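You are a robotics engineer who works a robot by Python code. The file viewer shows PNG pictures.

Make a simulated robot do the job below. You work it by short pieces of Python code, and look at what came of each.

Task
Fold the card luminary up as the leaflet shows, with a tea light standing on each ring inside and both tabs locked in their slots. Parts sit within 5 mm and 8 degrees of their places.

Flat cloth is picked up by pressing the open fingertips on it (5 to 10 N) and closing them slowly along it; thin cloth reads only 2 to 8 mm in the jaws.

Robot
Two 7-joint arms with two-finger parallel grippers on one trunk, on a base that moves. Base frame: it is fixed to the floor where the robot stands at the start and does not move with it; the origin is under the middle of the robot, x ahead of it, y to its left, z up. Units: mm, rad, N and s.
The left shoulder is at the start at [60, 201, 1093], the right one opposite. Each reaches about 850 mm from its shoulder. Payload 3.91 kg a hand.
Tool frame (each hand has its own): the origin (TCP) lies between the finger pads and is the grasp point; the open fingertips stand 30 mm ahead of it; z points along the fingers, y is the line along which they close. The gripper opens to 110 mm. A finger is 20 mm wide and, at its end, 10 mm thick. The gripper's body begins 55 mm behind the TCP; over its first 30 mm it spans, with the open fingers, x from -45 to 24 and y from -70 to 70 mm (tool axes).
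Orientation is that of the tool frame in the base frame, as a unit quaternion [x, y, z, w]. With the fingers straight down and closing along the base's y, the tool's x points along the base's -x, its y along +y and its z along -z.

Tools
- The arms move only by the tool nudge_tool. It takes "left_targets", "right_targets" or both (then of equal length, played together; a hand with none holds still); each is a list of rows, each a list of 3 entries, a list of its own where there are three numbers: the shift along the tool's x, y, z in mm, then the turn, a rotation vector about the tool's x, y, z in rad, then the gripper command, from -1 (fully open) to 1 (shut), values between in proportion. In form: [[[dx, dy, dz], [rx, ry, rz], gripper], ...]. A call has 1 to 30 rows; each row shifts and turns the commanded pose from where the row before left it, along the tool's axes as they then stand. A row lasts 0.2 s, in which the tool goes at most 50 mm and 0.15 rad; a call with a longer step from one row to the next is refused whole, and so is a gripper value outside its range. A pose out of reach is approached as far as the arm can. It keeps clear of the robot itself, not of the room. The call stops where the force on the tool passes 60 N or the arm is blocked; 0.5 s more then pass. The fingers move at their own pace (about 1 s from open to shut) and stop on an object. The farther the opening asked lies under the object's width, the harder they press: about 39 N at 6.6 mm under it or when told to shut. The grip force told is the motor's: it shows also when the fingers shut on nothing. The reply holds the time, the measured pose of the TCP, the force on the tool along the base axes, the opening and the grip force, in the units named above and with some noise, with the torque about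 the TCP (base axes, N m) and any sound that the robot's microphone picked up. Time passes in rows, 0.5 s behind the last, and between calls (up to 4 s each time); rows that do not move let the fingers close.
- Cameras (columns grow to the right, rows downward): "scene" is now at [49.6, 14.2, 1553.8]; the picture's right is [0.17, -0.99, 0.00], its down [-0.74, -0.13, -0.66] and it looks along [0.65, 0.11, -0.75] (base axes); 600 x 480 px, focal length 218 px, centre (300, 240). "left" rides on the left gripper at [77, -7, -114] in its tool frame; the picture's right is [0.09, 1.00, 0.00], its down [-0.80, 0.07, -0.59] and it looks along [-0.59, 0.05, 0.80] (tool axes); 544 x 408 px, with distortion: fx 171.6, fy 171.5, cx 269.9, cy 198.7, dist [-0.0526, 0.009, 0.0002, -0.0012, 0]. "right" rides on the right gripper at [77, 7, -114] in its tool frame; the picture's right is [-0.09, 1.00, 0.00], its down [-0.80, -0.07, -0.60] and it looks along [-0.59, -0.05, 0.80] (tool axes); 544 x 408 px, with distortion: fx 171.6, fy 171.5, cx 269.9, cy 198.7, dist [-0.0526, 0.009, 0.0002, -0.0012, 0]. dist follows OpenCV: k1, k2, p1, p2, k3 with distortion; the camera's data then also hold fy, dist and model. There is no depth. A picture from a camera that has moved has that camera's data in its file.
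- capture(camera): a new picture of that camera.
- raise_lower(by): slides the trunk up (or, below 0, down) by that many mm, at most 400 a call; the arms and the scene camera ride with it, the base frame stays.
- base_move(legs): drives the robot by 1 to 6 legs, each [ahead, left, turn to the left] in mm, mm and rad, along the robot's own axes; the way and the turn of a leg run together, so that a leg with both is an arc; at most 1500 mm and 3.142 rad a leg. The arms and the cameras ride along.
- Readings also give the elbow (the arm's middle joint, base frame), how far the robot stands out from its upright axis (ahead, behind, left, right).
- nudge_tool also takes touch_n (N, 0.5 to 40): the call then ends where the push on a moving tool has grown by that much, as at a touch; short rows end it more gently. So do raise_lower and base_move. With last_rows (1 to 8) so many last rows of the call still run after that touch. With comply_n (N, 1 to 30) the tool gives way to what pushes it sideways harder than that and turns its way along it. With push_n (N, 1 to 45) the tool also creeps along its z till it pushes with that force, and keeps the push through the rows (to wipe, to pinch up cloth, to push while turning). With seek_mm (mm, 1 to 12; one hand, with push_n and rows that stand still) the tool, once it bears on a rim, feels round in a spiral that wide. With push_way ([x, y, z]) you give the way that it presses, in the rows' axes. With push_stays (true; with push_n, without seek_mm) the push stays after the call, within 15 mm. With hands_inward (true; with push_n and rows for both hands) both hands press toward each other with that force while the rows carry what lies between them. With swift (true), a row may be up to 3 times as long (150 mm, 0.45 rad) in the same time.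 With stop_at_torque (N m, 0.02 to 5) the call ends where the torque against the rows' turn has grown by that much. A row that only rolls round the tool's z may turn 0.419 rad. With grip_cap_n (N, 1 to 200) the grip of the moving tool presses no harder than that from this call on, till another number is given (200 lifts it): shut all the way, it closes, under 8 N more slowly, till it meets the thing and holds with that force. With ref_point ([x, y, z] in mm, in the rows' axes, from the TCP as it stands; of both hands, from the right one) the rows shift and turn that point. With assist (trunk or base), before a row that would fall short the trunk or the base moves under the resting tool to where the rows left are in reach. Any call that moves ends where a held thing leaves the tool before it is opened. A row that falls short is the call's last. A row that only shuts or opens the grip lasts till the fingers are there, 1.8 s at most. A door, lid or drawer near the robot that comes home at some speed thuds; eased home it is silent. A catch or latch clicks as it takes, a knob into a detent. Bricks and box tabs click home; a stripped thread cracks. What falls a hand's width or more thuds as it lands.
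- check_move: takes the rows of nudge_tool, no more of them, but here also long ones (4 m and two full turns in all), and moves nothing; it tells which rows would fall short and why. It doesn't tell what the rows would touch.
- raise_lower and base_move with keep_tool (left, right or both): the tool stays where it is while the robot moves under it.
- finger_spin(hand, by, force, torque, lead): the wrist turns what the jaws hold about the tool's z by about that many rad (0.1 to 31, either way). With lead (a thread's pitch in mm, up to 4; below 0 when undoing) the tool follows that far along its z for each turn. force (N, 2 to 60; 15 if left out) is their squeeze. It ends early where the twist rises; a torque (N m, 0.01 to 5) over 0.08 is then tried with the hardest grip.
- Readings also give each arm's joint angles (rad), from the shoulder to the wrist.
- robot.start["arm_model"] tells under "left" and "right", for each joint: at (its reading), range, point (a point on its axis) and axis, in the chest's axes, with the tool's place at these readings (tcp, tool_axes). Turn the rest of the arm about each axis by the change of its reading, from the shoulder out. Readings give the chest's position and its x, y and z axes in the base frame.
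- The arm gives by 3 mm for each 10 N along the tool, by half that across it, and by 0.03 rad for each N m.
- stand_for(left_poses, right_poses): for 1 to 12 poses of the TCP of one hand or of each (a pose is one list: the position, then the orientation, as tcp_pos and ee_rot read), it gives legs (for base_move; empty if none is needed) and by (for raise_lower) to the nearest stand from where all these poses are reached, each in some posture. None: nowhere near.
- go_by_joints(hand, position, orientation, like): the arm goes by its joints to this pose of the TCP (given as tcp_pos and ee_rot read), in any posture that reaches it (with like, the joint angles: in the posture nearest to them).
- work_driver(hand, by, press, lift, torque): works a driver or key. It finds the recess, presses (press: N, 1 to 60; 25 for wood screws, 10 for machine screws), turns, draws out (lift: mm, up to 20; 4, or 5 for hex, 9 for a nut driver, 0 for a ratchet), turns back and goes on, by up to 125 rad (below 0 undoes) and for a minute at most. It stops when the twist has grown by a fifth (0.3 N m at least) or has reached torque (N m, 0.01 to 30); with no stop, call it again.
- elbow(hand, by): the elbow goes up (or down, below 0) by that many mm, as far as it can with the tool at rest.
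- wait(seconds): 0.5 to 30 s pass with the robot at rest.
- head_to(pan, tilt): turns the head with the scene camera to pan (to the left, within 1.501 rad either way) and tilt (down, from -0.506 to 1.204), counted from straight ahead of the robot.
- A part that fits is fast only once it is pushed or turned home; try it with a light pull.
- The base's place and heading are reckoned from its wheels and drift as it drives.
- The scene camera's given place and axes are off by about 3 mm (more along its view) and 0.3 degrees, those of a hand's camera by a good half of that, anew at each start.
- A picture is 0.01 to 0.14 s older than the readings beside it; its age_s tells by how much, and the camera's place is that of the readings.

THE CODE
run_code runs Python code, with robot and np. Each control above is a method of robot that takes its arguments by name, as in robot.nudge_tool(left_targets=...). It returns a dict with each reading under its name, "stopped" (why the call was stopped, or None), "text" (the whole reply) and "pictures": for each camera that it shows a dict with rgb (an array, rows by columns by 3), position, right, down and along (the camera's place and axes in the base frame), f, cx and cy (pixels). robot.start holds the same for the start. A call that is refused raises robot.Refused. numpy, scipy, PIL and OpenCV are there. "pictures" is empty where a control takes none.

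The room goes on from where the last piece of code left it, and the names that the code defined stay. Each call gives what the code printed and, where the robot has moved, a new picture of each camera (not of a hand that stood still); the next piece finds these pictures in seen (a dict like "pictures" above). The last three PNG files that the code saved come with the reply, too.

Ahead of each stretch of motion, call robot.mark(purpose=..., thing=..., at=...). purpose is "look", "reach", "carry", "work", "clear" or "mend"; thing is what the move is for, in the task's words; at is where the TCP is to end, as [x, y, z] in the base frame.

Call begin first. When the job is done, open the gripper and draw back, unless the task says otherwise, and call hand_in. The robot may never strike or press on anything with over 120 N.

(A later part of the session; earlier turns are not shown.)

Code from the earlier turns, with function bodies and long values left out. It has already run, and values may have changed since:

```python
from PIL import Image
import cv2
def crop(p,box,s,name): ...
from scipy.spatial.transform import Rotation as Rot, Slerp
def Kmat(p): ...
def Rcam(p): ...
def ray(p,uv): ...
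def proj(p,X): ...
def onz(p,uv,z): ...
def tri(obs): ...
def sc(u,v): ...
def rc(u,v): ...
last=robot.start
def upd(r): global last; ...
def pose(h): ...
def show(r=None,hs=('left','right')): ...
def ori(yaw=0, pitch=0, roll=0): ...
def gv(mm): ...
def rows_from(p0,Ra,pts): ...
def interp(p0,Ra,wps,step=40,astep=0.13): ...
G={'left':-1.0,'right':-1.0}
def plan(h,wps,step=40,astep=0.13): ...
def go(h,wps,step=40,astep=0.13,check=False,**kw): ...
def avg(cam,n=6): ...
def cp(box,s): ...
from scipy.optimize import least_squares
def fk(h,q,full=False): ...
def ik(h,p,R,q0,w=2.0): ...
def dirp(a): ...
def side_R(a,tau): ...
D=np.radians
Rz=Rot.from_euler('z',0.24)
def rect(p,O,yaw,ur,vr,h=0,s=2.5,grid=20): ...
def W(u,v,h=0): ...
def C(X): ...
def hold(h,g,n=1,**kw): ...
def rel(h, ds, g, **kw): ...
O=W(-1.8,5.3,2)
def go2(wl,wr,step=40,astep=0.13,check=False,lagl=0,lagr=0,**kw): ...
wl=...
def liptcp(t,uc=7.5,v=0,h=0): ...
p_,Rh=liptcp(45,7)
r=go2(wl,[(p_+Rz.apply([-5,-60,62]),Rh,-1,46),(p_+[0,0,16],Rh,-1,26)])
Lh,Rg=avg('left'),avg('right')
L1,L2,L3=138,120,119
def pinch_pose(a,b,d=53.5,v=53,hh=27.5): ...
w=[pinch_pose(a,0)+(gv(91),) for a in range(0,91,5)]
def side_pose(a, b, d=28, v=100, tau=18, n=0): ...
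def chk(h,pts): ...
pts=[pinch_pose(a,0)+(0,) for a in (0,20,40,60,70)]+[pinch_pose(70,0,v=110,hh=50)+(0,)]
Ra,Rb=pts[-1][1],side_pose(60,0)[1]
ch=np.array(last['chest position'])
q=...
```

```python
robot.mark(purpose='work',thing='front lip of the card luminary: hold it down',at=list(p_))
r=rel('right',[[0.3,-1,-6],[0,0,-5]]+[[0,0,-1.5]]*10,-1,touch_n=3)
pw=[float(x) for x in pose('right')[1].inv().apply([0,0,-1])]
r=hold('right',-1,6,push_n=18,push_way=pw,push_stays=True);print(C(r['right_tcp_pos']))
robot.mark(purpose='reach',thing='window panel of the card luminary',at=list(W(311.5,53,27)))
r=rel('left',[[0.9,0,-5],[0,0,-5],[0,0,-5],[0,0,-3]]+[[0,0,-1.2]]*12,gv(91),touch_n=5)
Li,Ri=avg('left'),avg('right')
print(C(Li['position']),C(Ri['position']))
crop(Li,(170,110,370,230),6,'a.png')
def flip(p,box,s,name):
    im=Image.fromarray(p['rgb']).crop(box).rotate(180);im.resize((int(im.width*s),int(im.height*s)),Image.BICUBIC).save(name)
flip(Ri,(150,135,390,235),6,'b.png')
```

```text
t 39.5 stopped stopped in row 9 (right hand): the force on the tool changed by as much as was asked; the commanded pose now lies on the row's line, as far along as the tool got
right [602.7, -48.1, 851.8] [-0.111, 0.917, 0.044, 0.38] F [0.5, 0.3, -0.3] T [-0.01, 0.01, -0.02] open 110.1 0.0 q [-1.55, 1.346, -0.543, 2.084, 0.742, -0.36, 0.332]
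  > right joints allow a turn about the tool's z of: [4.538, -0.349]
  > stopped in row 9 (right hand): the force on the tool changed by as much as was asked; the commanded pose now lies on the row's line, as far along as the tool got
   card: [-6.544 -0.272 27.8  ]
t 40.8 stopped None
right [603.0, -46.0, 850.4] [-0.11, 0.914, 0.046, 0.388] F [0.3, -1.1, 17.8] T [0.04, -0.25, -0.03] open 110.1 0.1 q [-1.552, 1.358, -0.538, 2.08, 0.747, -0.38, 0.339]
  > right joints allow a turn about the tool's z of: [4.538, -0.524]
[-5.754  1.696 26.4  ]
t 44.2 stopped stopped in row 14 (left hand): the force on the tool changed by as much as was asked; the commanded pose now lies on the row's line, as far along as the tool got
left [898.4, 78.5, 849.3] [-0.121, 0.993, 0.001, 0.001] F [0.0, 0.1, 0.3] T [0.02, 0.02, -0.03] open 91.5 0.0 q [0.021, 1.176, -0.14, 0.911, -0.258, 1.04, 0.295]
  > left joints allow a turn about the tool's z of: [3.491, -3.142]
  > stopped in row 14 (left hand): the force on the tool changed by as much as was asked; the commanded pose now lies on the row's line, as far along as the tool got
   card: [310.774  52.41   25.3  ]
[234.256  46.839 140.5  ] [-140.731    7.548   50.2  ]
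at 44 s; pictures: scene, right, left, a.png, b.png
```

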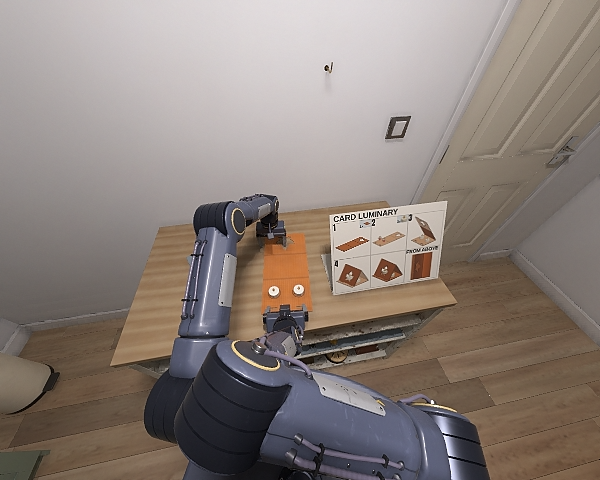

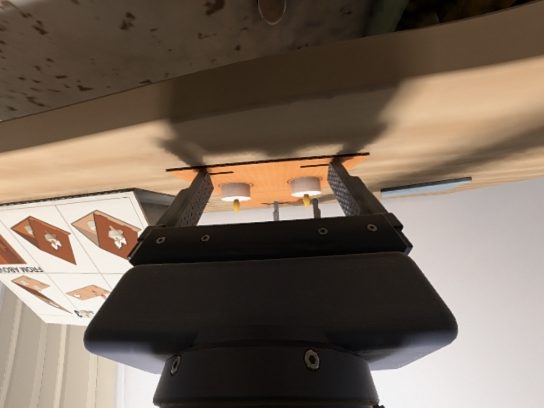

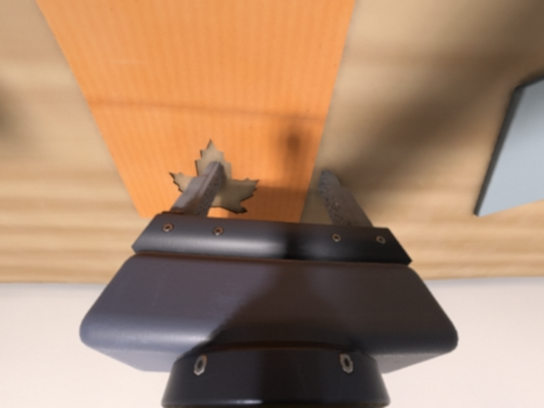

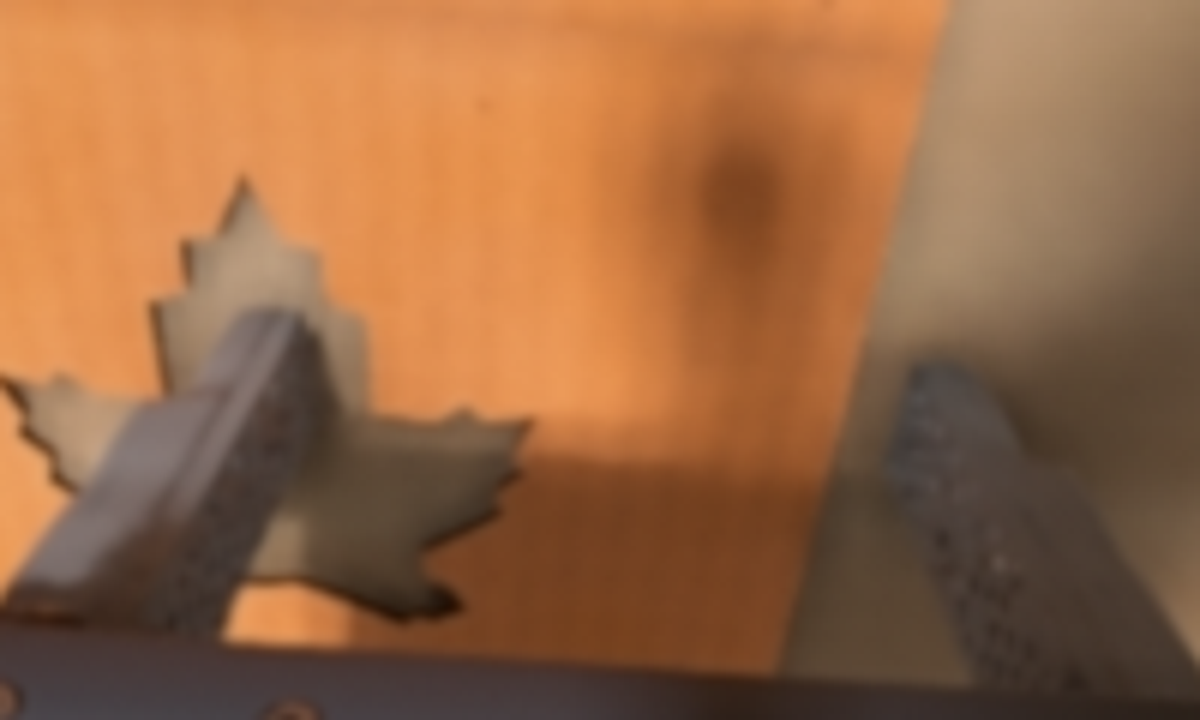

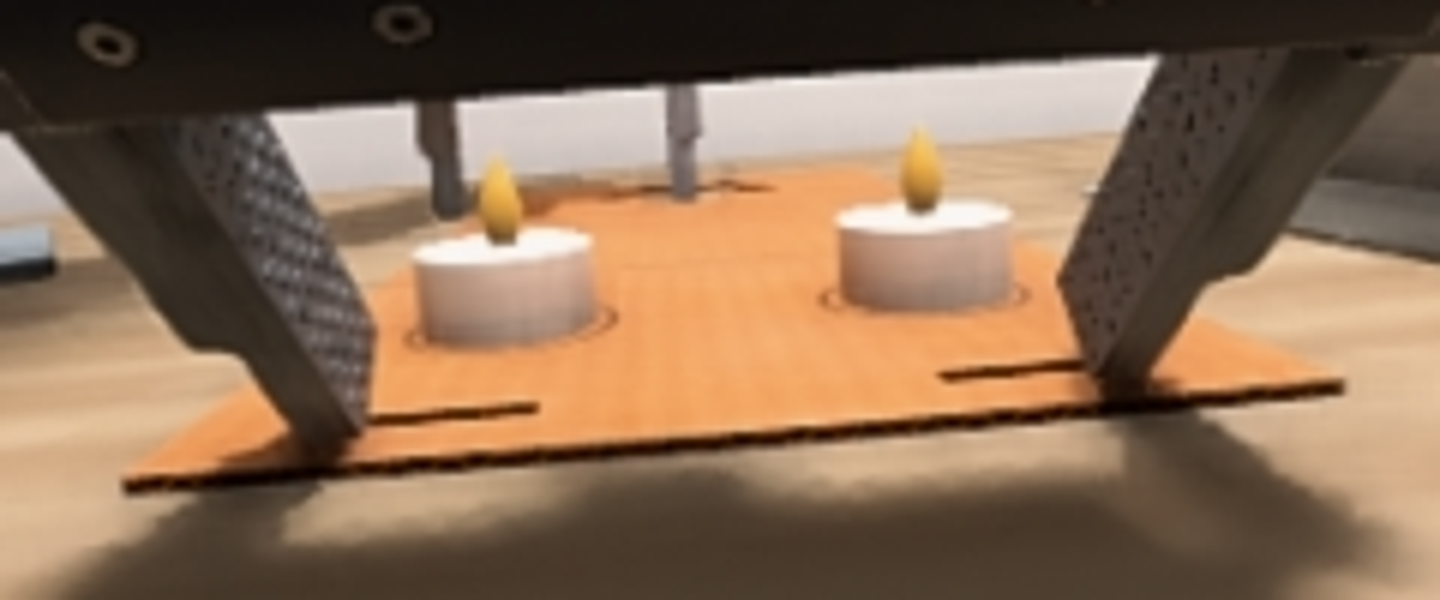

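```python
p,R=pose('left')
rows=[[[float(x) for x in R.inv().apply(Rz.apply([1.3,0,-0.5]))],[0,0,0],gv(91)],[[0,0,0],[0,0,0],gv(60)]]
r=upd(robot.nudge_tool(left_targets=rows,grip_cap_n=7.5));G['left']=gv(60);show(r);print(C(r['left_tcp_pos']))
Li=avg('left');crop(Li,(170,110,370,230),6,'a.png');print(C(Li['position']))
```

```text
t 46.0 stopped None
left [899.8, 79.7, 849.1] [-0.12, 0.993, 0.0, 0.001] F [-0.2, 1.7, 2.5] T [0.03, 0.01, 0.03] open 72.7 10.3 q [0.023, 1.182, -0.138, 0.902, -0.257, 1.047, 0.291]
right [603.1, -45.8, 850.3] [-0.11, 0.914, 0.047, 0.388] F [1.1, 0.5, 19.3] T [0.05, -0.28, -0.01] open 110.1 0.0 q [-1.552, 1.36, -0.538, 2.079, 0.749, -0.382, 0.34]
  > left joints allow a turn about the tool's z of: [3.491, -3.142]
[312.419  53.243  25.1  ]
[234.405  46.185 141.1  ]
at 46 s; pictures: scene, left, a.png
```

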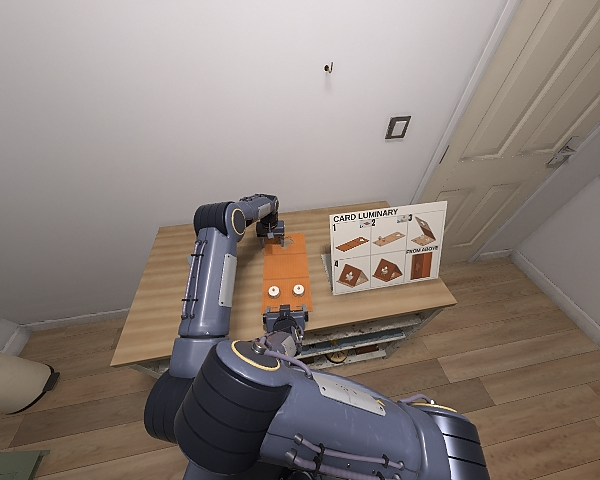

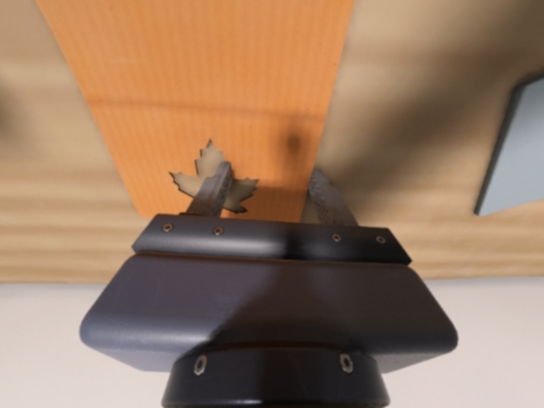

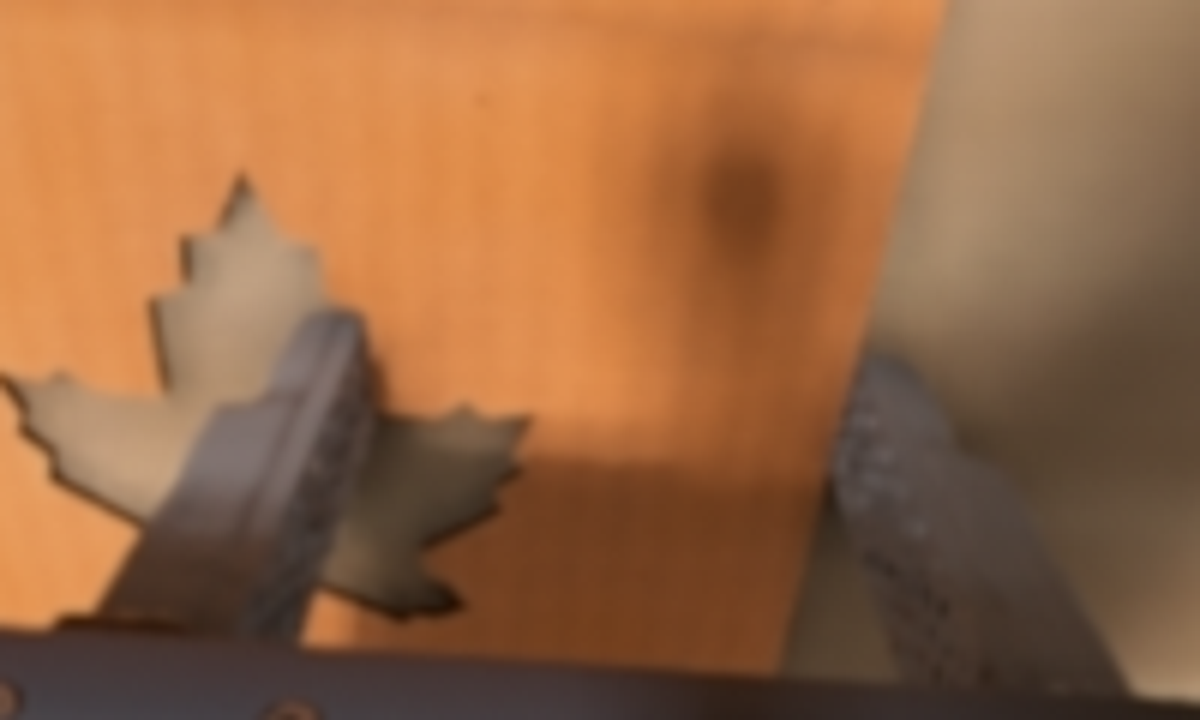

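```python
robot.mark(purpose='work',thing='card luminary: fold the back wall up about the first crease',at=list(pinch_pose(80,0)[0]))
def arc(degs,**kw):
    r=upd(robot.nudge_tool(left_targets=[[[0,0,0],[0,-float(D(d)),0],G['left']] for d in degs],ref_point=[173.5,0,26.0],**kw));show(r);print(C(r['left_tcp_pos']),C(r['right_tcp_pos']));return r
r=arc([1,2,2.5,3,3,3,3,2.5])
Li,Ri=avg('left',3),avg('right',3);crop(Li,(170,110,370,230),6,'a.png');flip(Ri,(150,135,390,235),6,'b.png')
```

```text
t 48.0 stopped None
left [882.0, 73.9, 909.3] [-0.118, 0.976, 0.021, 0.181] F [5.4, 0.8, -0.2] T [0.1, -0.08, -0.01] open 72.7 9.9 q [-0.159, 0.89, -0.295, 1.417, -0.387, 0.511, 0.492]
right [603.1, -46.3, 850.9] [-0.109, 0.915, 0.046, 0.387] F [-1.1, 0.6, 18.6] T [0.06, -0.22, 0.01] open 110.1 0.0 q [-1.553, 1.356, -0.539, 2.08, 0.749, -0.377, 0.339]
  > left joints allow a turn about the tool's z of: [4.014, -3.142]
[293.75  51.84  85.3 ] [-5.728  1.381 26.9  ]
at 48 s; pictures: scene, left, a.png, b.png
```

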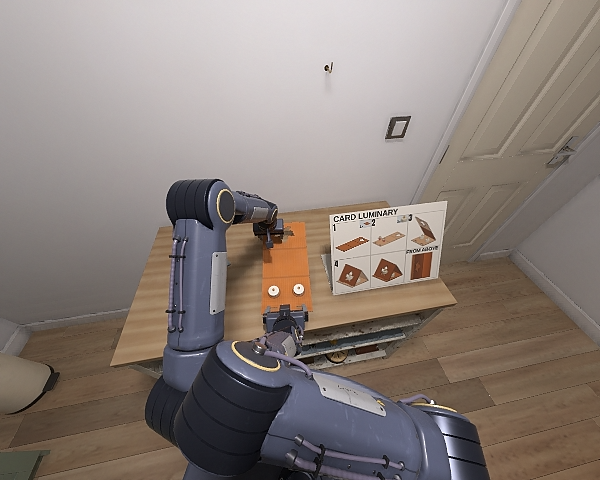

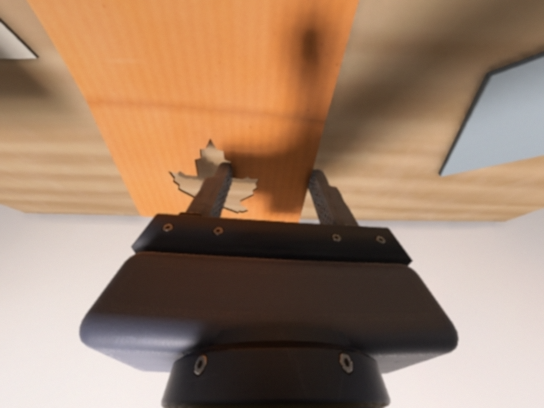

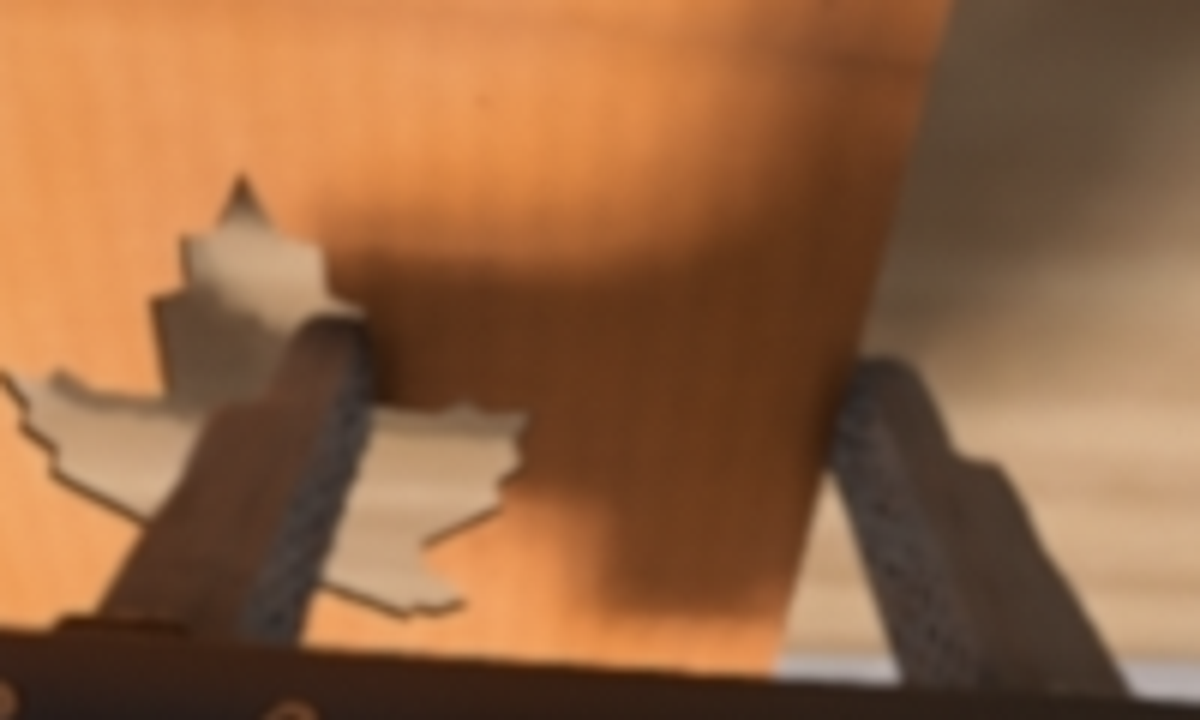

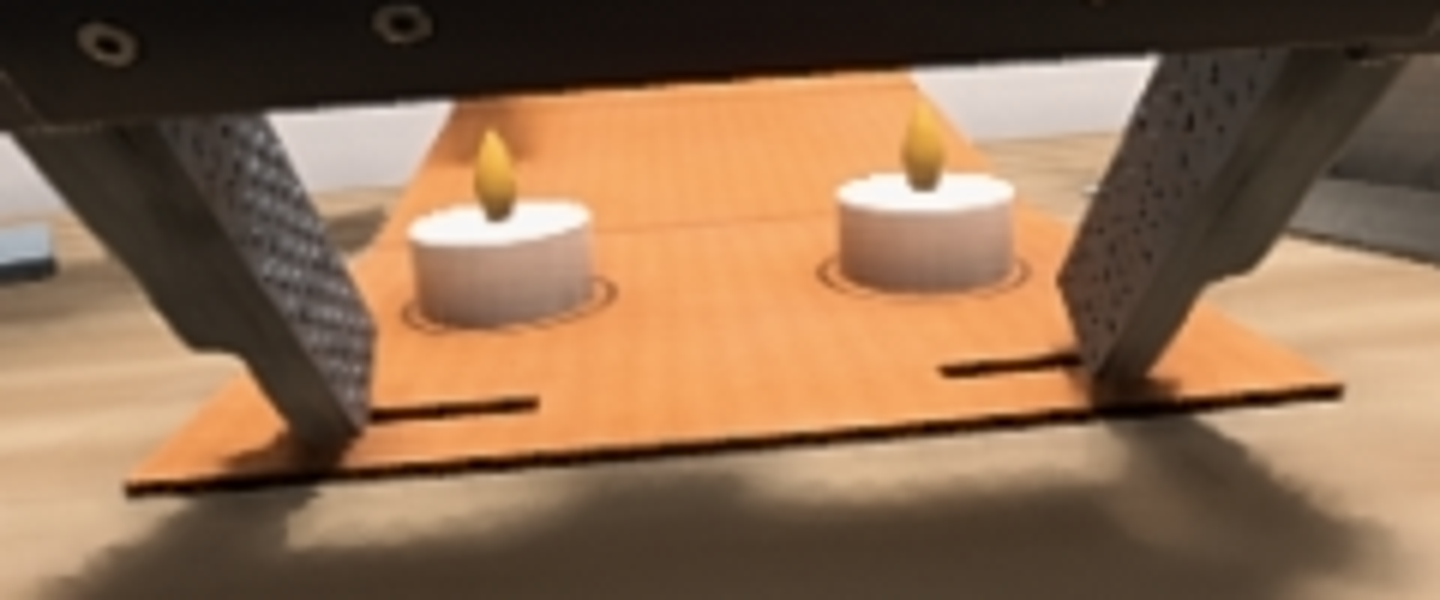

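```python
r=arc([2,3,3,3,3,3,3,3,2])
Li,Ri=avg('left',3),avg('right',3);crop(Li,(170,110,370,230),6,'a.png');flip(Ri,(150,135,390,235),6,'b.png')
```

```text
t 50.8 stopped None
left [832.9, 62.4, 963.4] [-0.111, 0.915, 0.047, 0.385] F [2.5, 0.5, -0.4] T [-0.1, -0.15, -0.02] open 72.7 9.7 q [-0.688, 0.859, -0.867, 1.909, -0.021, -0.162, 0.394]
right [603.8, -46.3, 850.6] [-0.11, 0.914, 0.046, 0.387] F [-1.5, -0.3, 18.9] T [0.04, -0.22, 0.08] open 110.1 0.1 q [-1.55, 1.358, -0.536, 2.079, 0.745, -0.382, 0.339]
  > left joints allow a turn about the tool's z of: [0.0, -4.189]
[243.324  52.341 139.4  ] [-5.048  1.214 26.6  ]
at 51 s; pictures: scene, left, a.png, b.png
```

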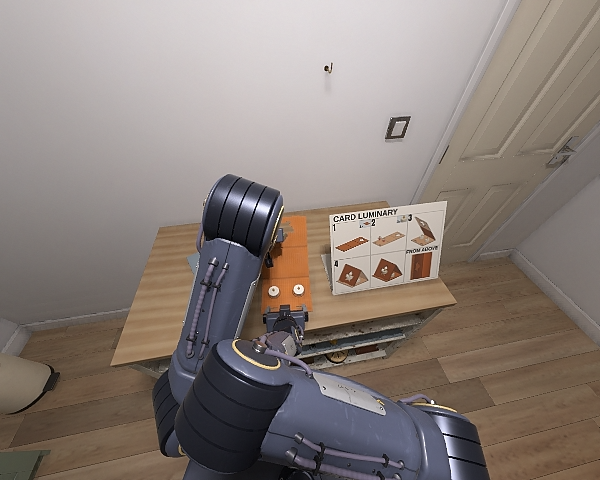

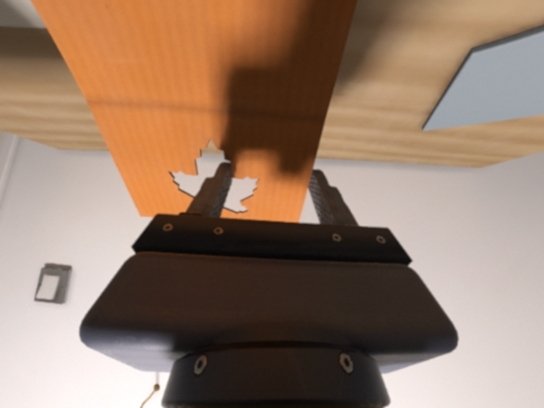

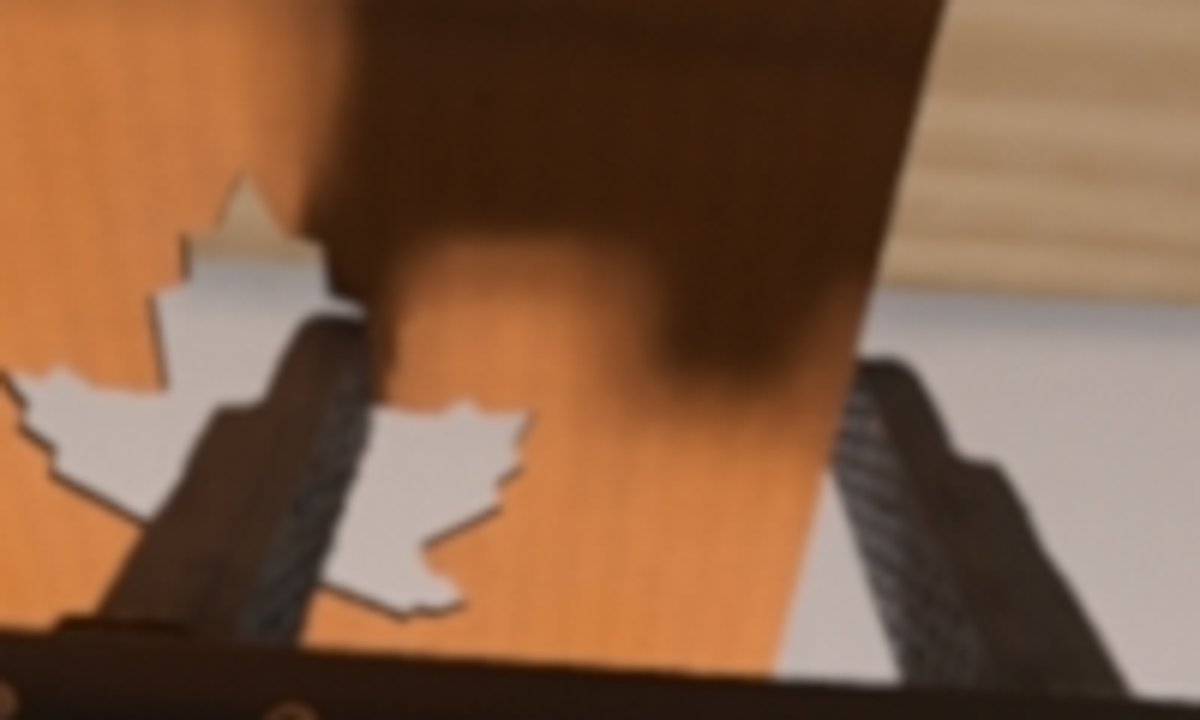

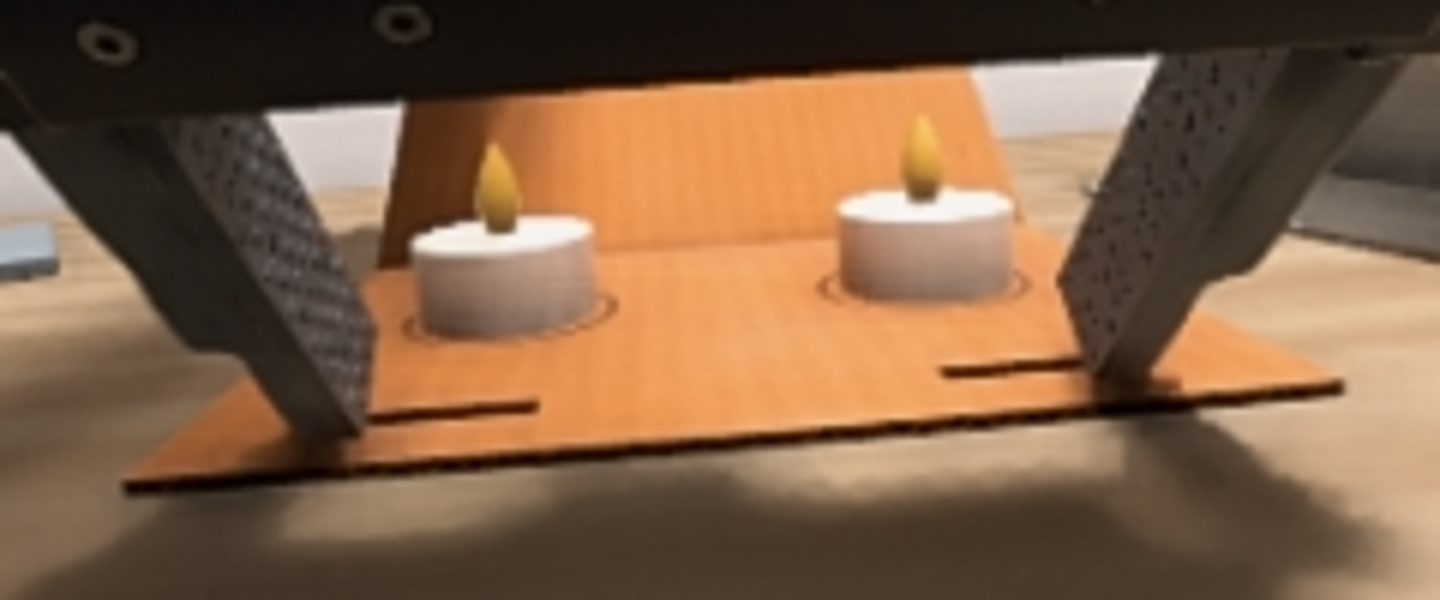

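```python
chk('left',[pinch_pose(a,0,hh=26)+(G['left'],) for a in range(48,73,3)])
r=arc([2,3,3,3,3,3,3,3,2,1])
Li,Ri,Si=avg('left',3),avg('right',3),avg('scene',3);crop(Li,(170,110,370,230),6,'a.png');flip(Ri,(150,135,390,235),6,'b.png')
print(r['left_elbow'],r['right_elbow'])
```

```text
9 every row is in reach
t 53.7 stopped None
left [761.6, 44.4, 994.9] [-0.099, 0.806, 0.071, 0.58] F [1.3, -1.2, 0.2] T [0.0, -0.01, -0.02] open 72.7 10.3 q [-0.71, 0.827, -0.684, 2.311, 0.417, -1.005, 0.051]
right [604.0, -46.1, 850.5] [-0.111, 0.914, 0.047, 0.388] F [-1.8, 1.3, 18.7] T [0.03, -0.21, 0.03] open 110.1 0.1 q [-1.55, 1.36, -0.538, 2.077, 0.745, -0.38, 0.339]
  > left joints allow a turn about the tool's z of: [0.0, -5.236]
[169.789  51.805 170.9  ] [-4.806  1.361 26.5  ]
[504.1, -31.7, 1363.1] [319.7, -74.9, 1272.3]
at 54 s; pictures: scene, left, a.png, b.png
```

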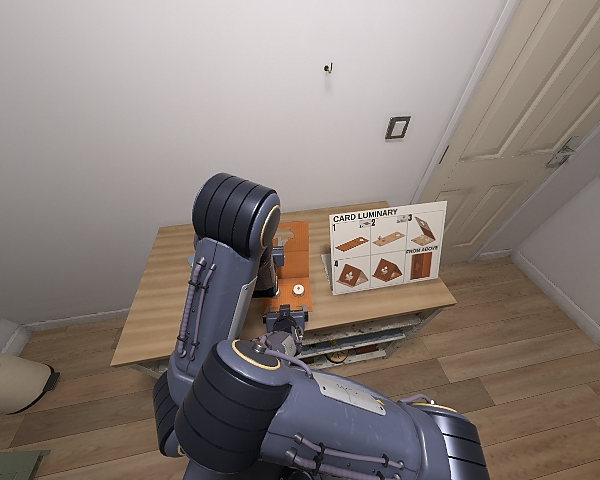

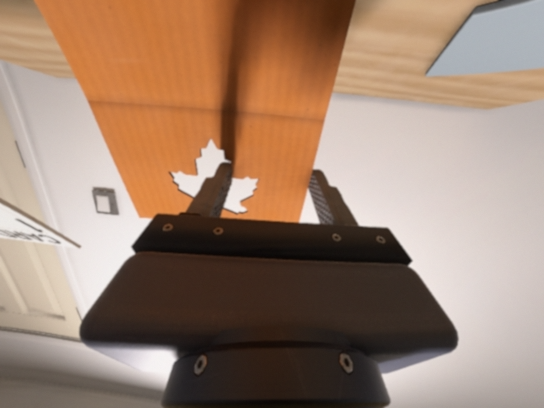

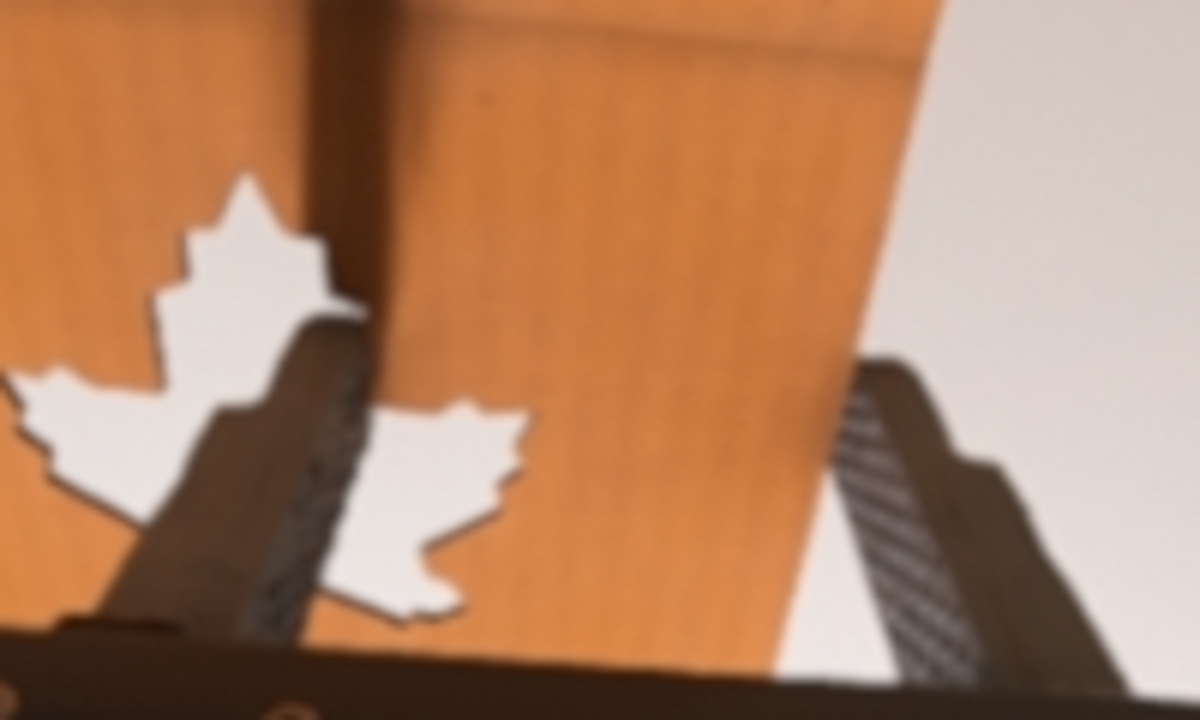

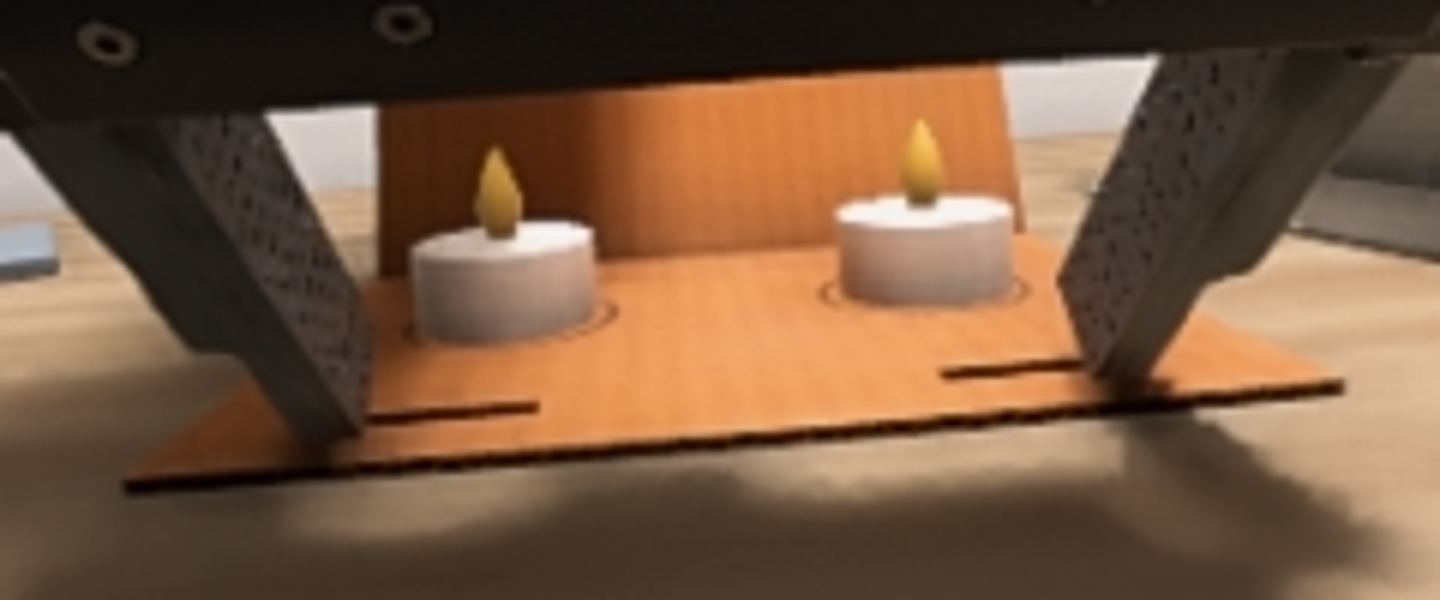

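```python
robot.mark(purpose='clear',thing='window panel of the card luminary',at=list(pose('left')[0]))
r=hold('left',gv(85),1)
Lj,Rj,Sj=avg('left',3),avg('right',3),avg('scene',3);flip(Rj,(150,135,390,235),6,'b.png')
def outline(a,b,du=0,dv=0):
    c1=np.array([L1+du,0,0]);c2=c1+L2*dirp(D(a));e=c2+116*dirp(D(a+b));t=c2+119.3*dirp(D(a+b));V=lambda v:np.array([0,v+dv,0]);z=np.array([du,0,0])
    ls=[[z+V(90),c1+V(90),c2+V(90),e+V(90),e+V(66),t+V(63),t+V(37),e+V(34),e+V(-34),t+V(-37),t+V(-63),e+V(-66),e+V(-90),c2+V(-90),c1+V(-90),z+V(-90),z+V(90)],[c1+V(90),c1+V(-90)],[c2+V(90),c2+V(-90)]]
    for s in (1,-1): ls.append([np.array([u+du,s*v+dv,0]) for u,v in ((15.2,33),(21.4,33),(21.4,67.5),(15.2,67.5),(15.2,33))])
    return ls
def overlay(p,ls,box,s,name,rot=0):
    im=Image.fromarray(p['rgb']).crop(box);im=np.array(im.resize((int(im.width*s),int(im.height*s)),Image.BICUBIC))
    for l in ls:
        for A,B in zip(l[:-1],l[1:]):
            X=Rz.apply(np.linspace(A,B,max(2,int(np.linalg.norm(B-A)/2))))+O
            X=X[(X-p['position'])@p['along']>5]
            if len(X)==0: continue
            for q in (proj(p,X)+(0.5 if 'dist' in p else 0)-box[:2])*s:
                if abs(q).max()<5000: cv2.circle(im,(int(q[0]),int(q[1])),1,(0,255,255),-1)
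    Image.fromarray(im).rotate(rot,expand=True).save(name)
overlay(Lj,outline(55,0),(0,0,544,300),2.5,'a.png')
```

```text
t 54.5 stopped None
left [761.3, 44.0, 995.3] [-0.1, 0.806, 0.071, 0.579] F [0.3, -0.6, -0.4] T [0.02, 0.02, 0.01] open 85.5 0.1 q [-0.714, 0.826, -0.686, 2.313, 0.421, -1.004, 0.049]
  > left joints allow a turn about the tool's z of: [0.0, -5.236]
at 55 s; pictures: scene, left, b.png, a.png
```

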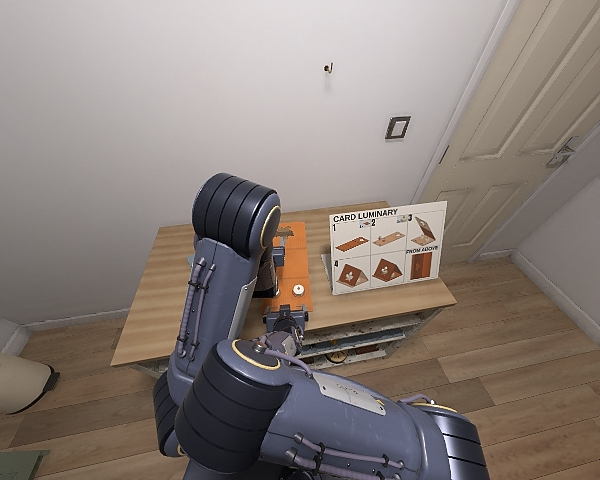

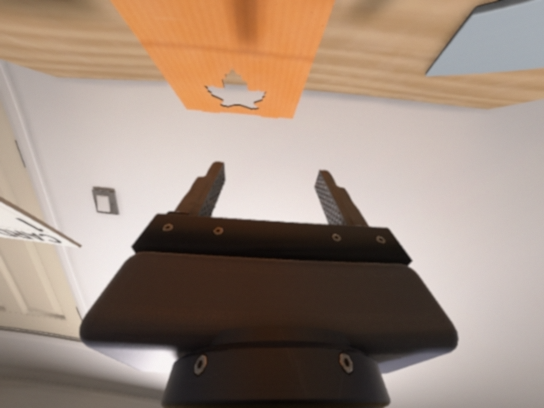

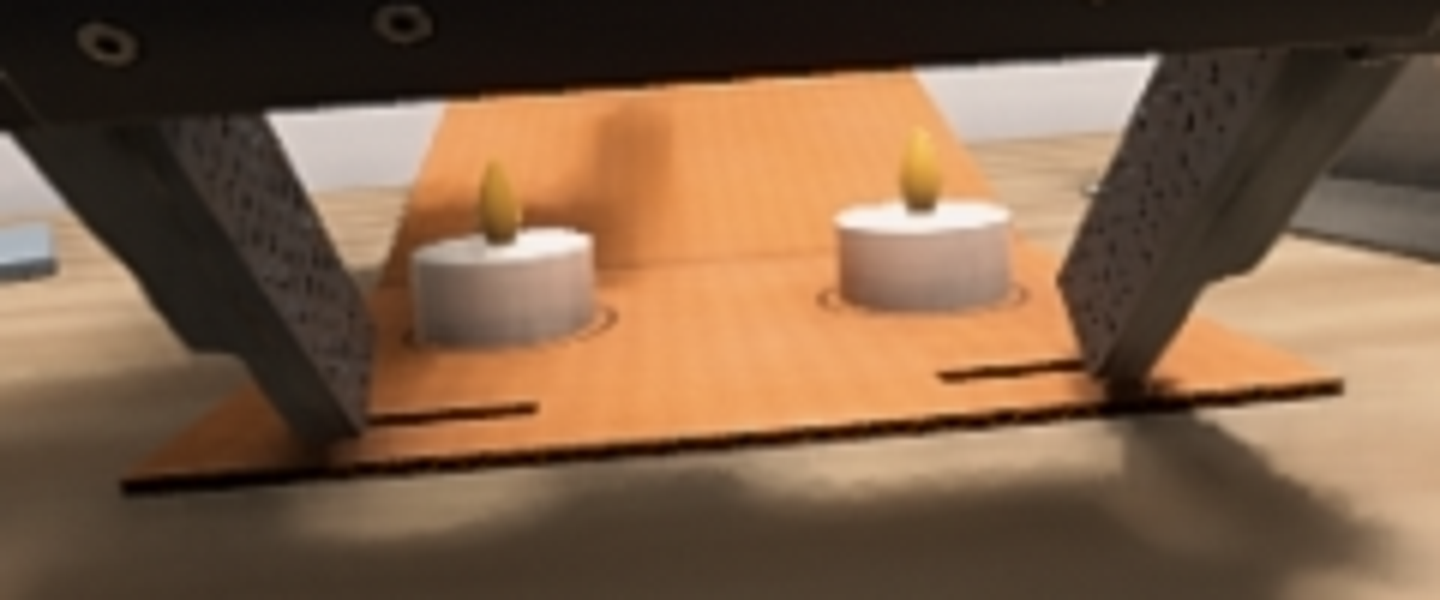

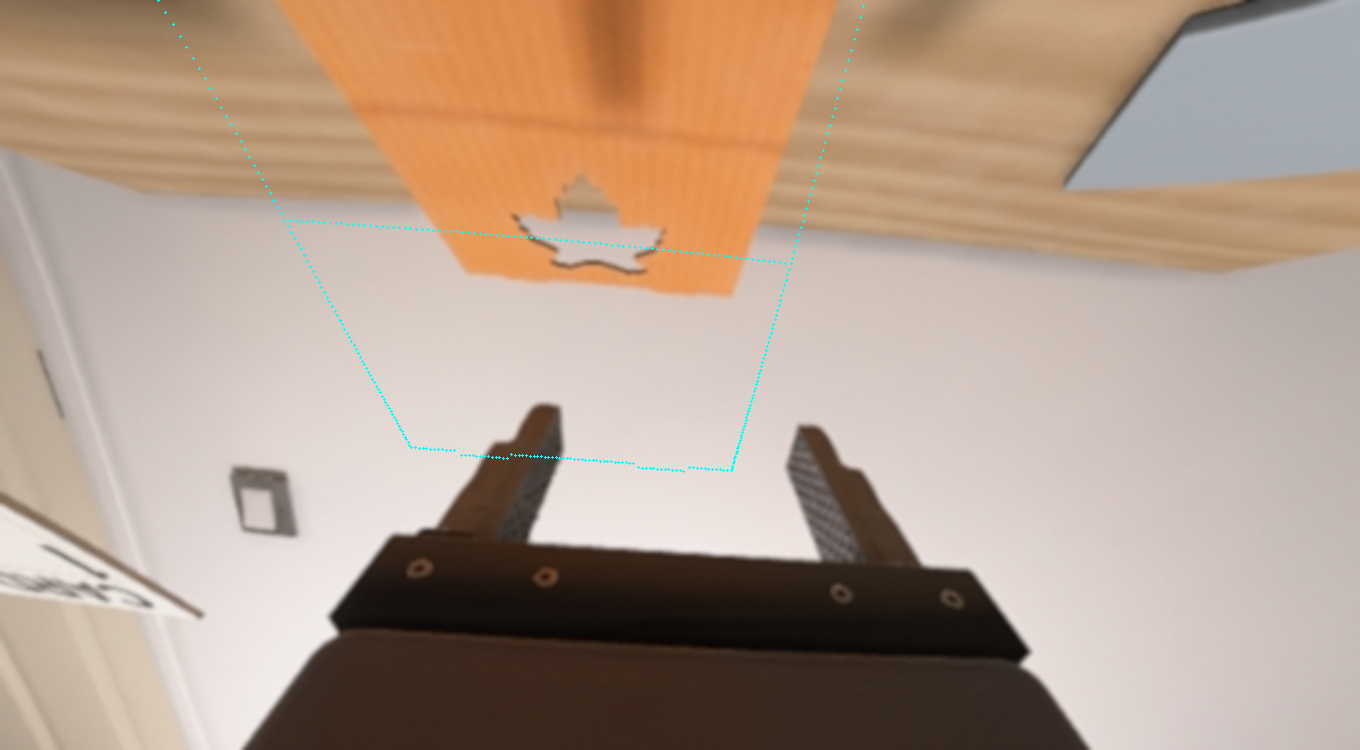

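```python
c_=cp((0,0),2.5)
obs=np.array([c_(352,106),c_(784,149),c_(468,272),c_(733,297)])
def f(x):
    a,b,dv=x;c2=np.array([L1,0,0])+L2*dirp(D(a));e=c2+116*dirp(D(a+b))
    X=[c2+[0,-90+dv,0],c2+[0,90+dv,0],e+[0,-90+dv,0],e+[0,90+dv,0]]
    return (proj(Lj,Rz.apply(X)+O)-obs).ravel()
s=least_squares(f,[30,0,0]);print(s.x,s.fun)
overlay(Sj,outline(*s.x[:2]),(245,205,345,330),8,'a.png')
```

```text
[21.579  1.415  1.153] [ 0.61   0.018 -0.296  0.08  -0.182  0.294 -0.386 -0.344]
at 55 s; pictures: a.png
```

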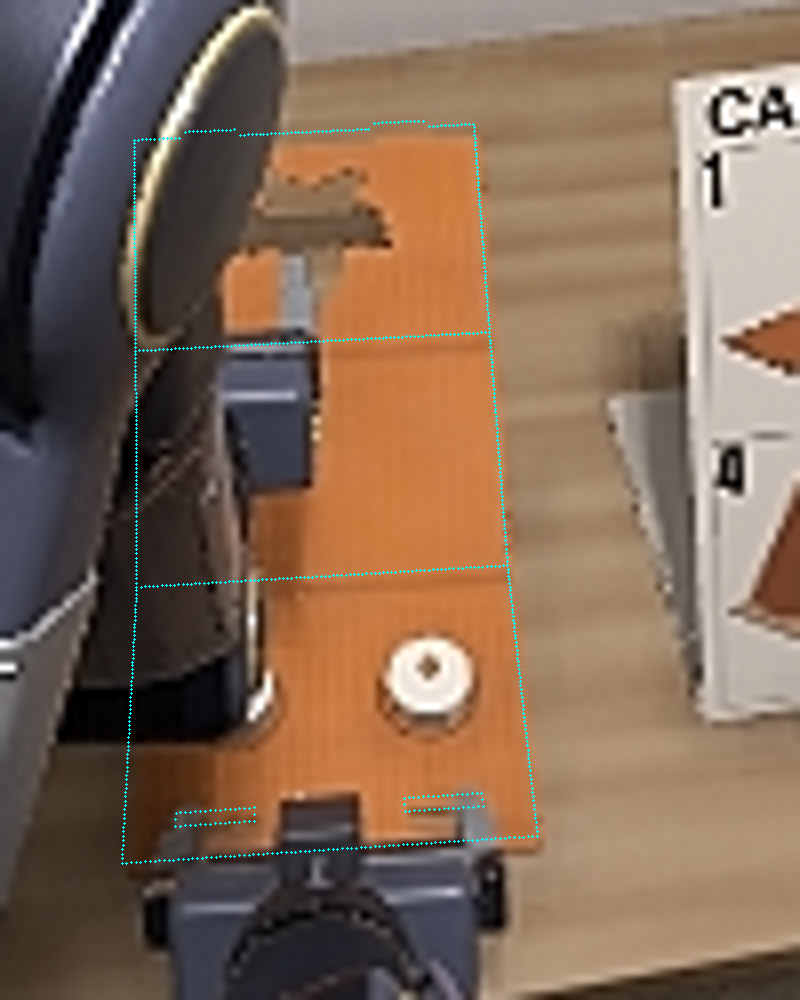

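```python
def fork_pose(a,b,d,op,phi,tau,zc=5,dv=0,dn=0):
    # the outer pad's point (0,-op/2,zc) lies on the outer face at the card's left edge
    ang=D(a+b);n=dirp(ang+np.pi/2)
    c=np.array([L1,90+dv,0])+L2*dirp(D(a))+d*dirp(ang)+(dn-2.7)*n
    R=Rot.from_rotvec(dirp(ang)*D(phi))*side_R(ang,D(tau))
    return W(*(c-R.apply([0,-op/2,zc]))),Rz*R
def handpts(op):
    P=[[x,s*(op/2+t),z] for x in (-10,10) for s in (-1,1) for t,z in ((0,30),(10,30),(18,8),(0,-10),(22,-40))]
    P+=[[x,y,z] for x in (-32,32) for y in (-70,0,70) for z in (-55,-110)]+[[-52,y,z] for y in (-35,35) for z in (-68,-130)]
    P+=[[x,y,z] for x,z in ((88,-108),(103,-125),(92,-148),(72,-150)) for y in (-27,13)]
    return np.array(P,float)
def cardcloud(a,b):
    c1=np.array([L1,0,0]);c2=c1+L2*dirp(D(a))
    l=np.vstack([np.linspace([0,0,0],c1,28),np.linspace(c1,c2,25),np.linspace(c2,c2+119*dirp(D(a+b)),25)])
    return np.vstack([l+[0,v,0] for v in np.linspace(-90,90,37)])
from scipy.spatial import cKDTree
ch=np.array(last['chest position']);q0=np.array(last['left_joint angles'])
pre=fork_pose(22,1,45,44,20,5,dv=55,dn=-14);print(C(pre[0]),Rz.inv().apply(pre[1].apply([0,0,1])))
qt,e=ik('left',pre[0]-ch,pre[1],np.array([0.75,1.05,0.2,1.3,1.0,1.4,1.8]));print(qt,e)
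tree=cKDTree(cardcloud(22,1))
for s in np.linspace(0,1,11):
    T,RT,ps=fk('left',q0+(qt-q0)*s,1);H=C(T+ch+handpts(85)@RT.T)
    print(round(s,1),C(T+ch),'wrist',C(ps[5]+ch),'elbow',C(ps[3]+ch),'minh',H[:,2].min().round(),'card',tree.query(H)[0].min().round())
q=qt
for s in np.linspace(0,1,7):
    p,R=fork_pose(22+50*s,1+4*s,45-17*s,44,20*(1-s),5+11*s);q,e=ik('left',p-ch,R,q)
    print(q,round(e,1),C(p+R.apply(handpts(44)))[:,2].min().round(),C(p+R.apply([0,0,-205])))
```

```text
[288.066 142.156  67.591] [ 0.213 -0.936 -0.28 ]
[0.674 1.124 0.094 1.072 0.954 1.261 1.96 ] 0.009147548326080534
0.0 [169.085  51.52  173.336] wrist [-25.272  50.887 238.527] elbow [-100.401   37.445  540.99 ] minh 115.0 card 115.0
0.1 [188.712  63.649 121.657] wrist [ 12.049  50.806 224.858] elbow [-70.074  50.478 525.797] minh 86.0 card 60.0
0.2 [200.333  70.885  73.551] wrist [ 48.806  55.55  210.771] elbow [-42.012  68.179 508.934] minh 26.0 card 13.0
0.3 [206.75   72.306  32.148] wrist [ 84.674  65.673 196.704] elbow [-17.017  90.26  490.579] minh -21.0 card 5.0
0.4 [211.32   68.566   0.394] wrist [119.217  81.806 183.06 ] elbow [  4.162 116.309 470.95 ] minh -51.0 card 7.0
0.5 [217.308  62.064 -19.351] wrist [151.809 104.615 170.186] elbow [ 20.852 145.797 450.298] minh -66.0 card 3.0
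0.6 [227.114  56.766 -25.686] wrist [181.578 134.74  158.357] elbow [ 32.472 178.087 428.906] minh -62.0 card 2.0
0.7 [241.52   57.657 -18.429] wrist [207.345 172.689 147.778] elbow [ 38.557 212.455 407.08 ] minh -58.0 card 3.0
0.8 [259.173  69.824   1.275] wrist [227.61  218.727 138.596] elbow [ 38.766 248.099 385.139] minh -49.0 card 6.0
0.9 [276.481  97.338  31.057] wrist [240.574 272.728 130.928] elbow [ 32.899 284.168 363.412] minh -25.0 card 2.0
1.0 [288.058 142.155  67.592] wrist [244.22  334.041 124.893] elbow [ 20.9   319.776 342.225] minh 9.0 card 36.0
[0.604 1.078 0.128 1.207 1.    1.135 1.928] 0.0 22.0 [238.857 279.06  137.792]
[0.678 1.04  0.206 1.318 1.058 1.135 1.694] 0.0 35.0 [214.715 283.439 136.005]
[0.749 1.025 0.274 1.401 1.094 1.17  1.476] 0.0 46.0 [193.816 286.933 130.27 ]
[0.813 1.028 0.329 1.459 1.102 1.229 1.28 ] 0.0 55.0 [176.707 289.526 121.645]
[0.865 1.045 0.373 1.496 1.081 1.303 1.105] 0.0 58.0 [163.662 291.212 111.236]
[0.905 1.07  0.406 1.514 1.033 1.383 0.949] 0.0 55.0 [154.691 291.99  100.133]
[0.934 1.099 0.432 1.516 0.965 1.462 0.806] 0.0 53.0 [149.554 291.865  89.35 ]
at 55 s; pictures: none, as the robot has not moved
```

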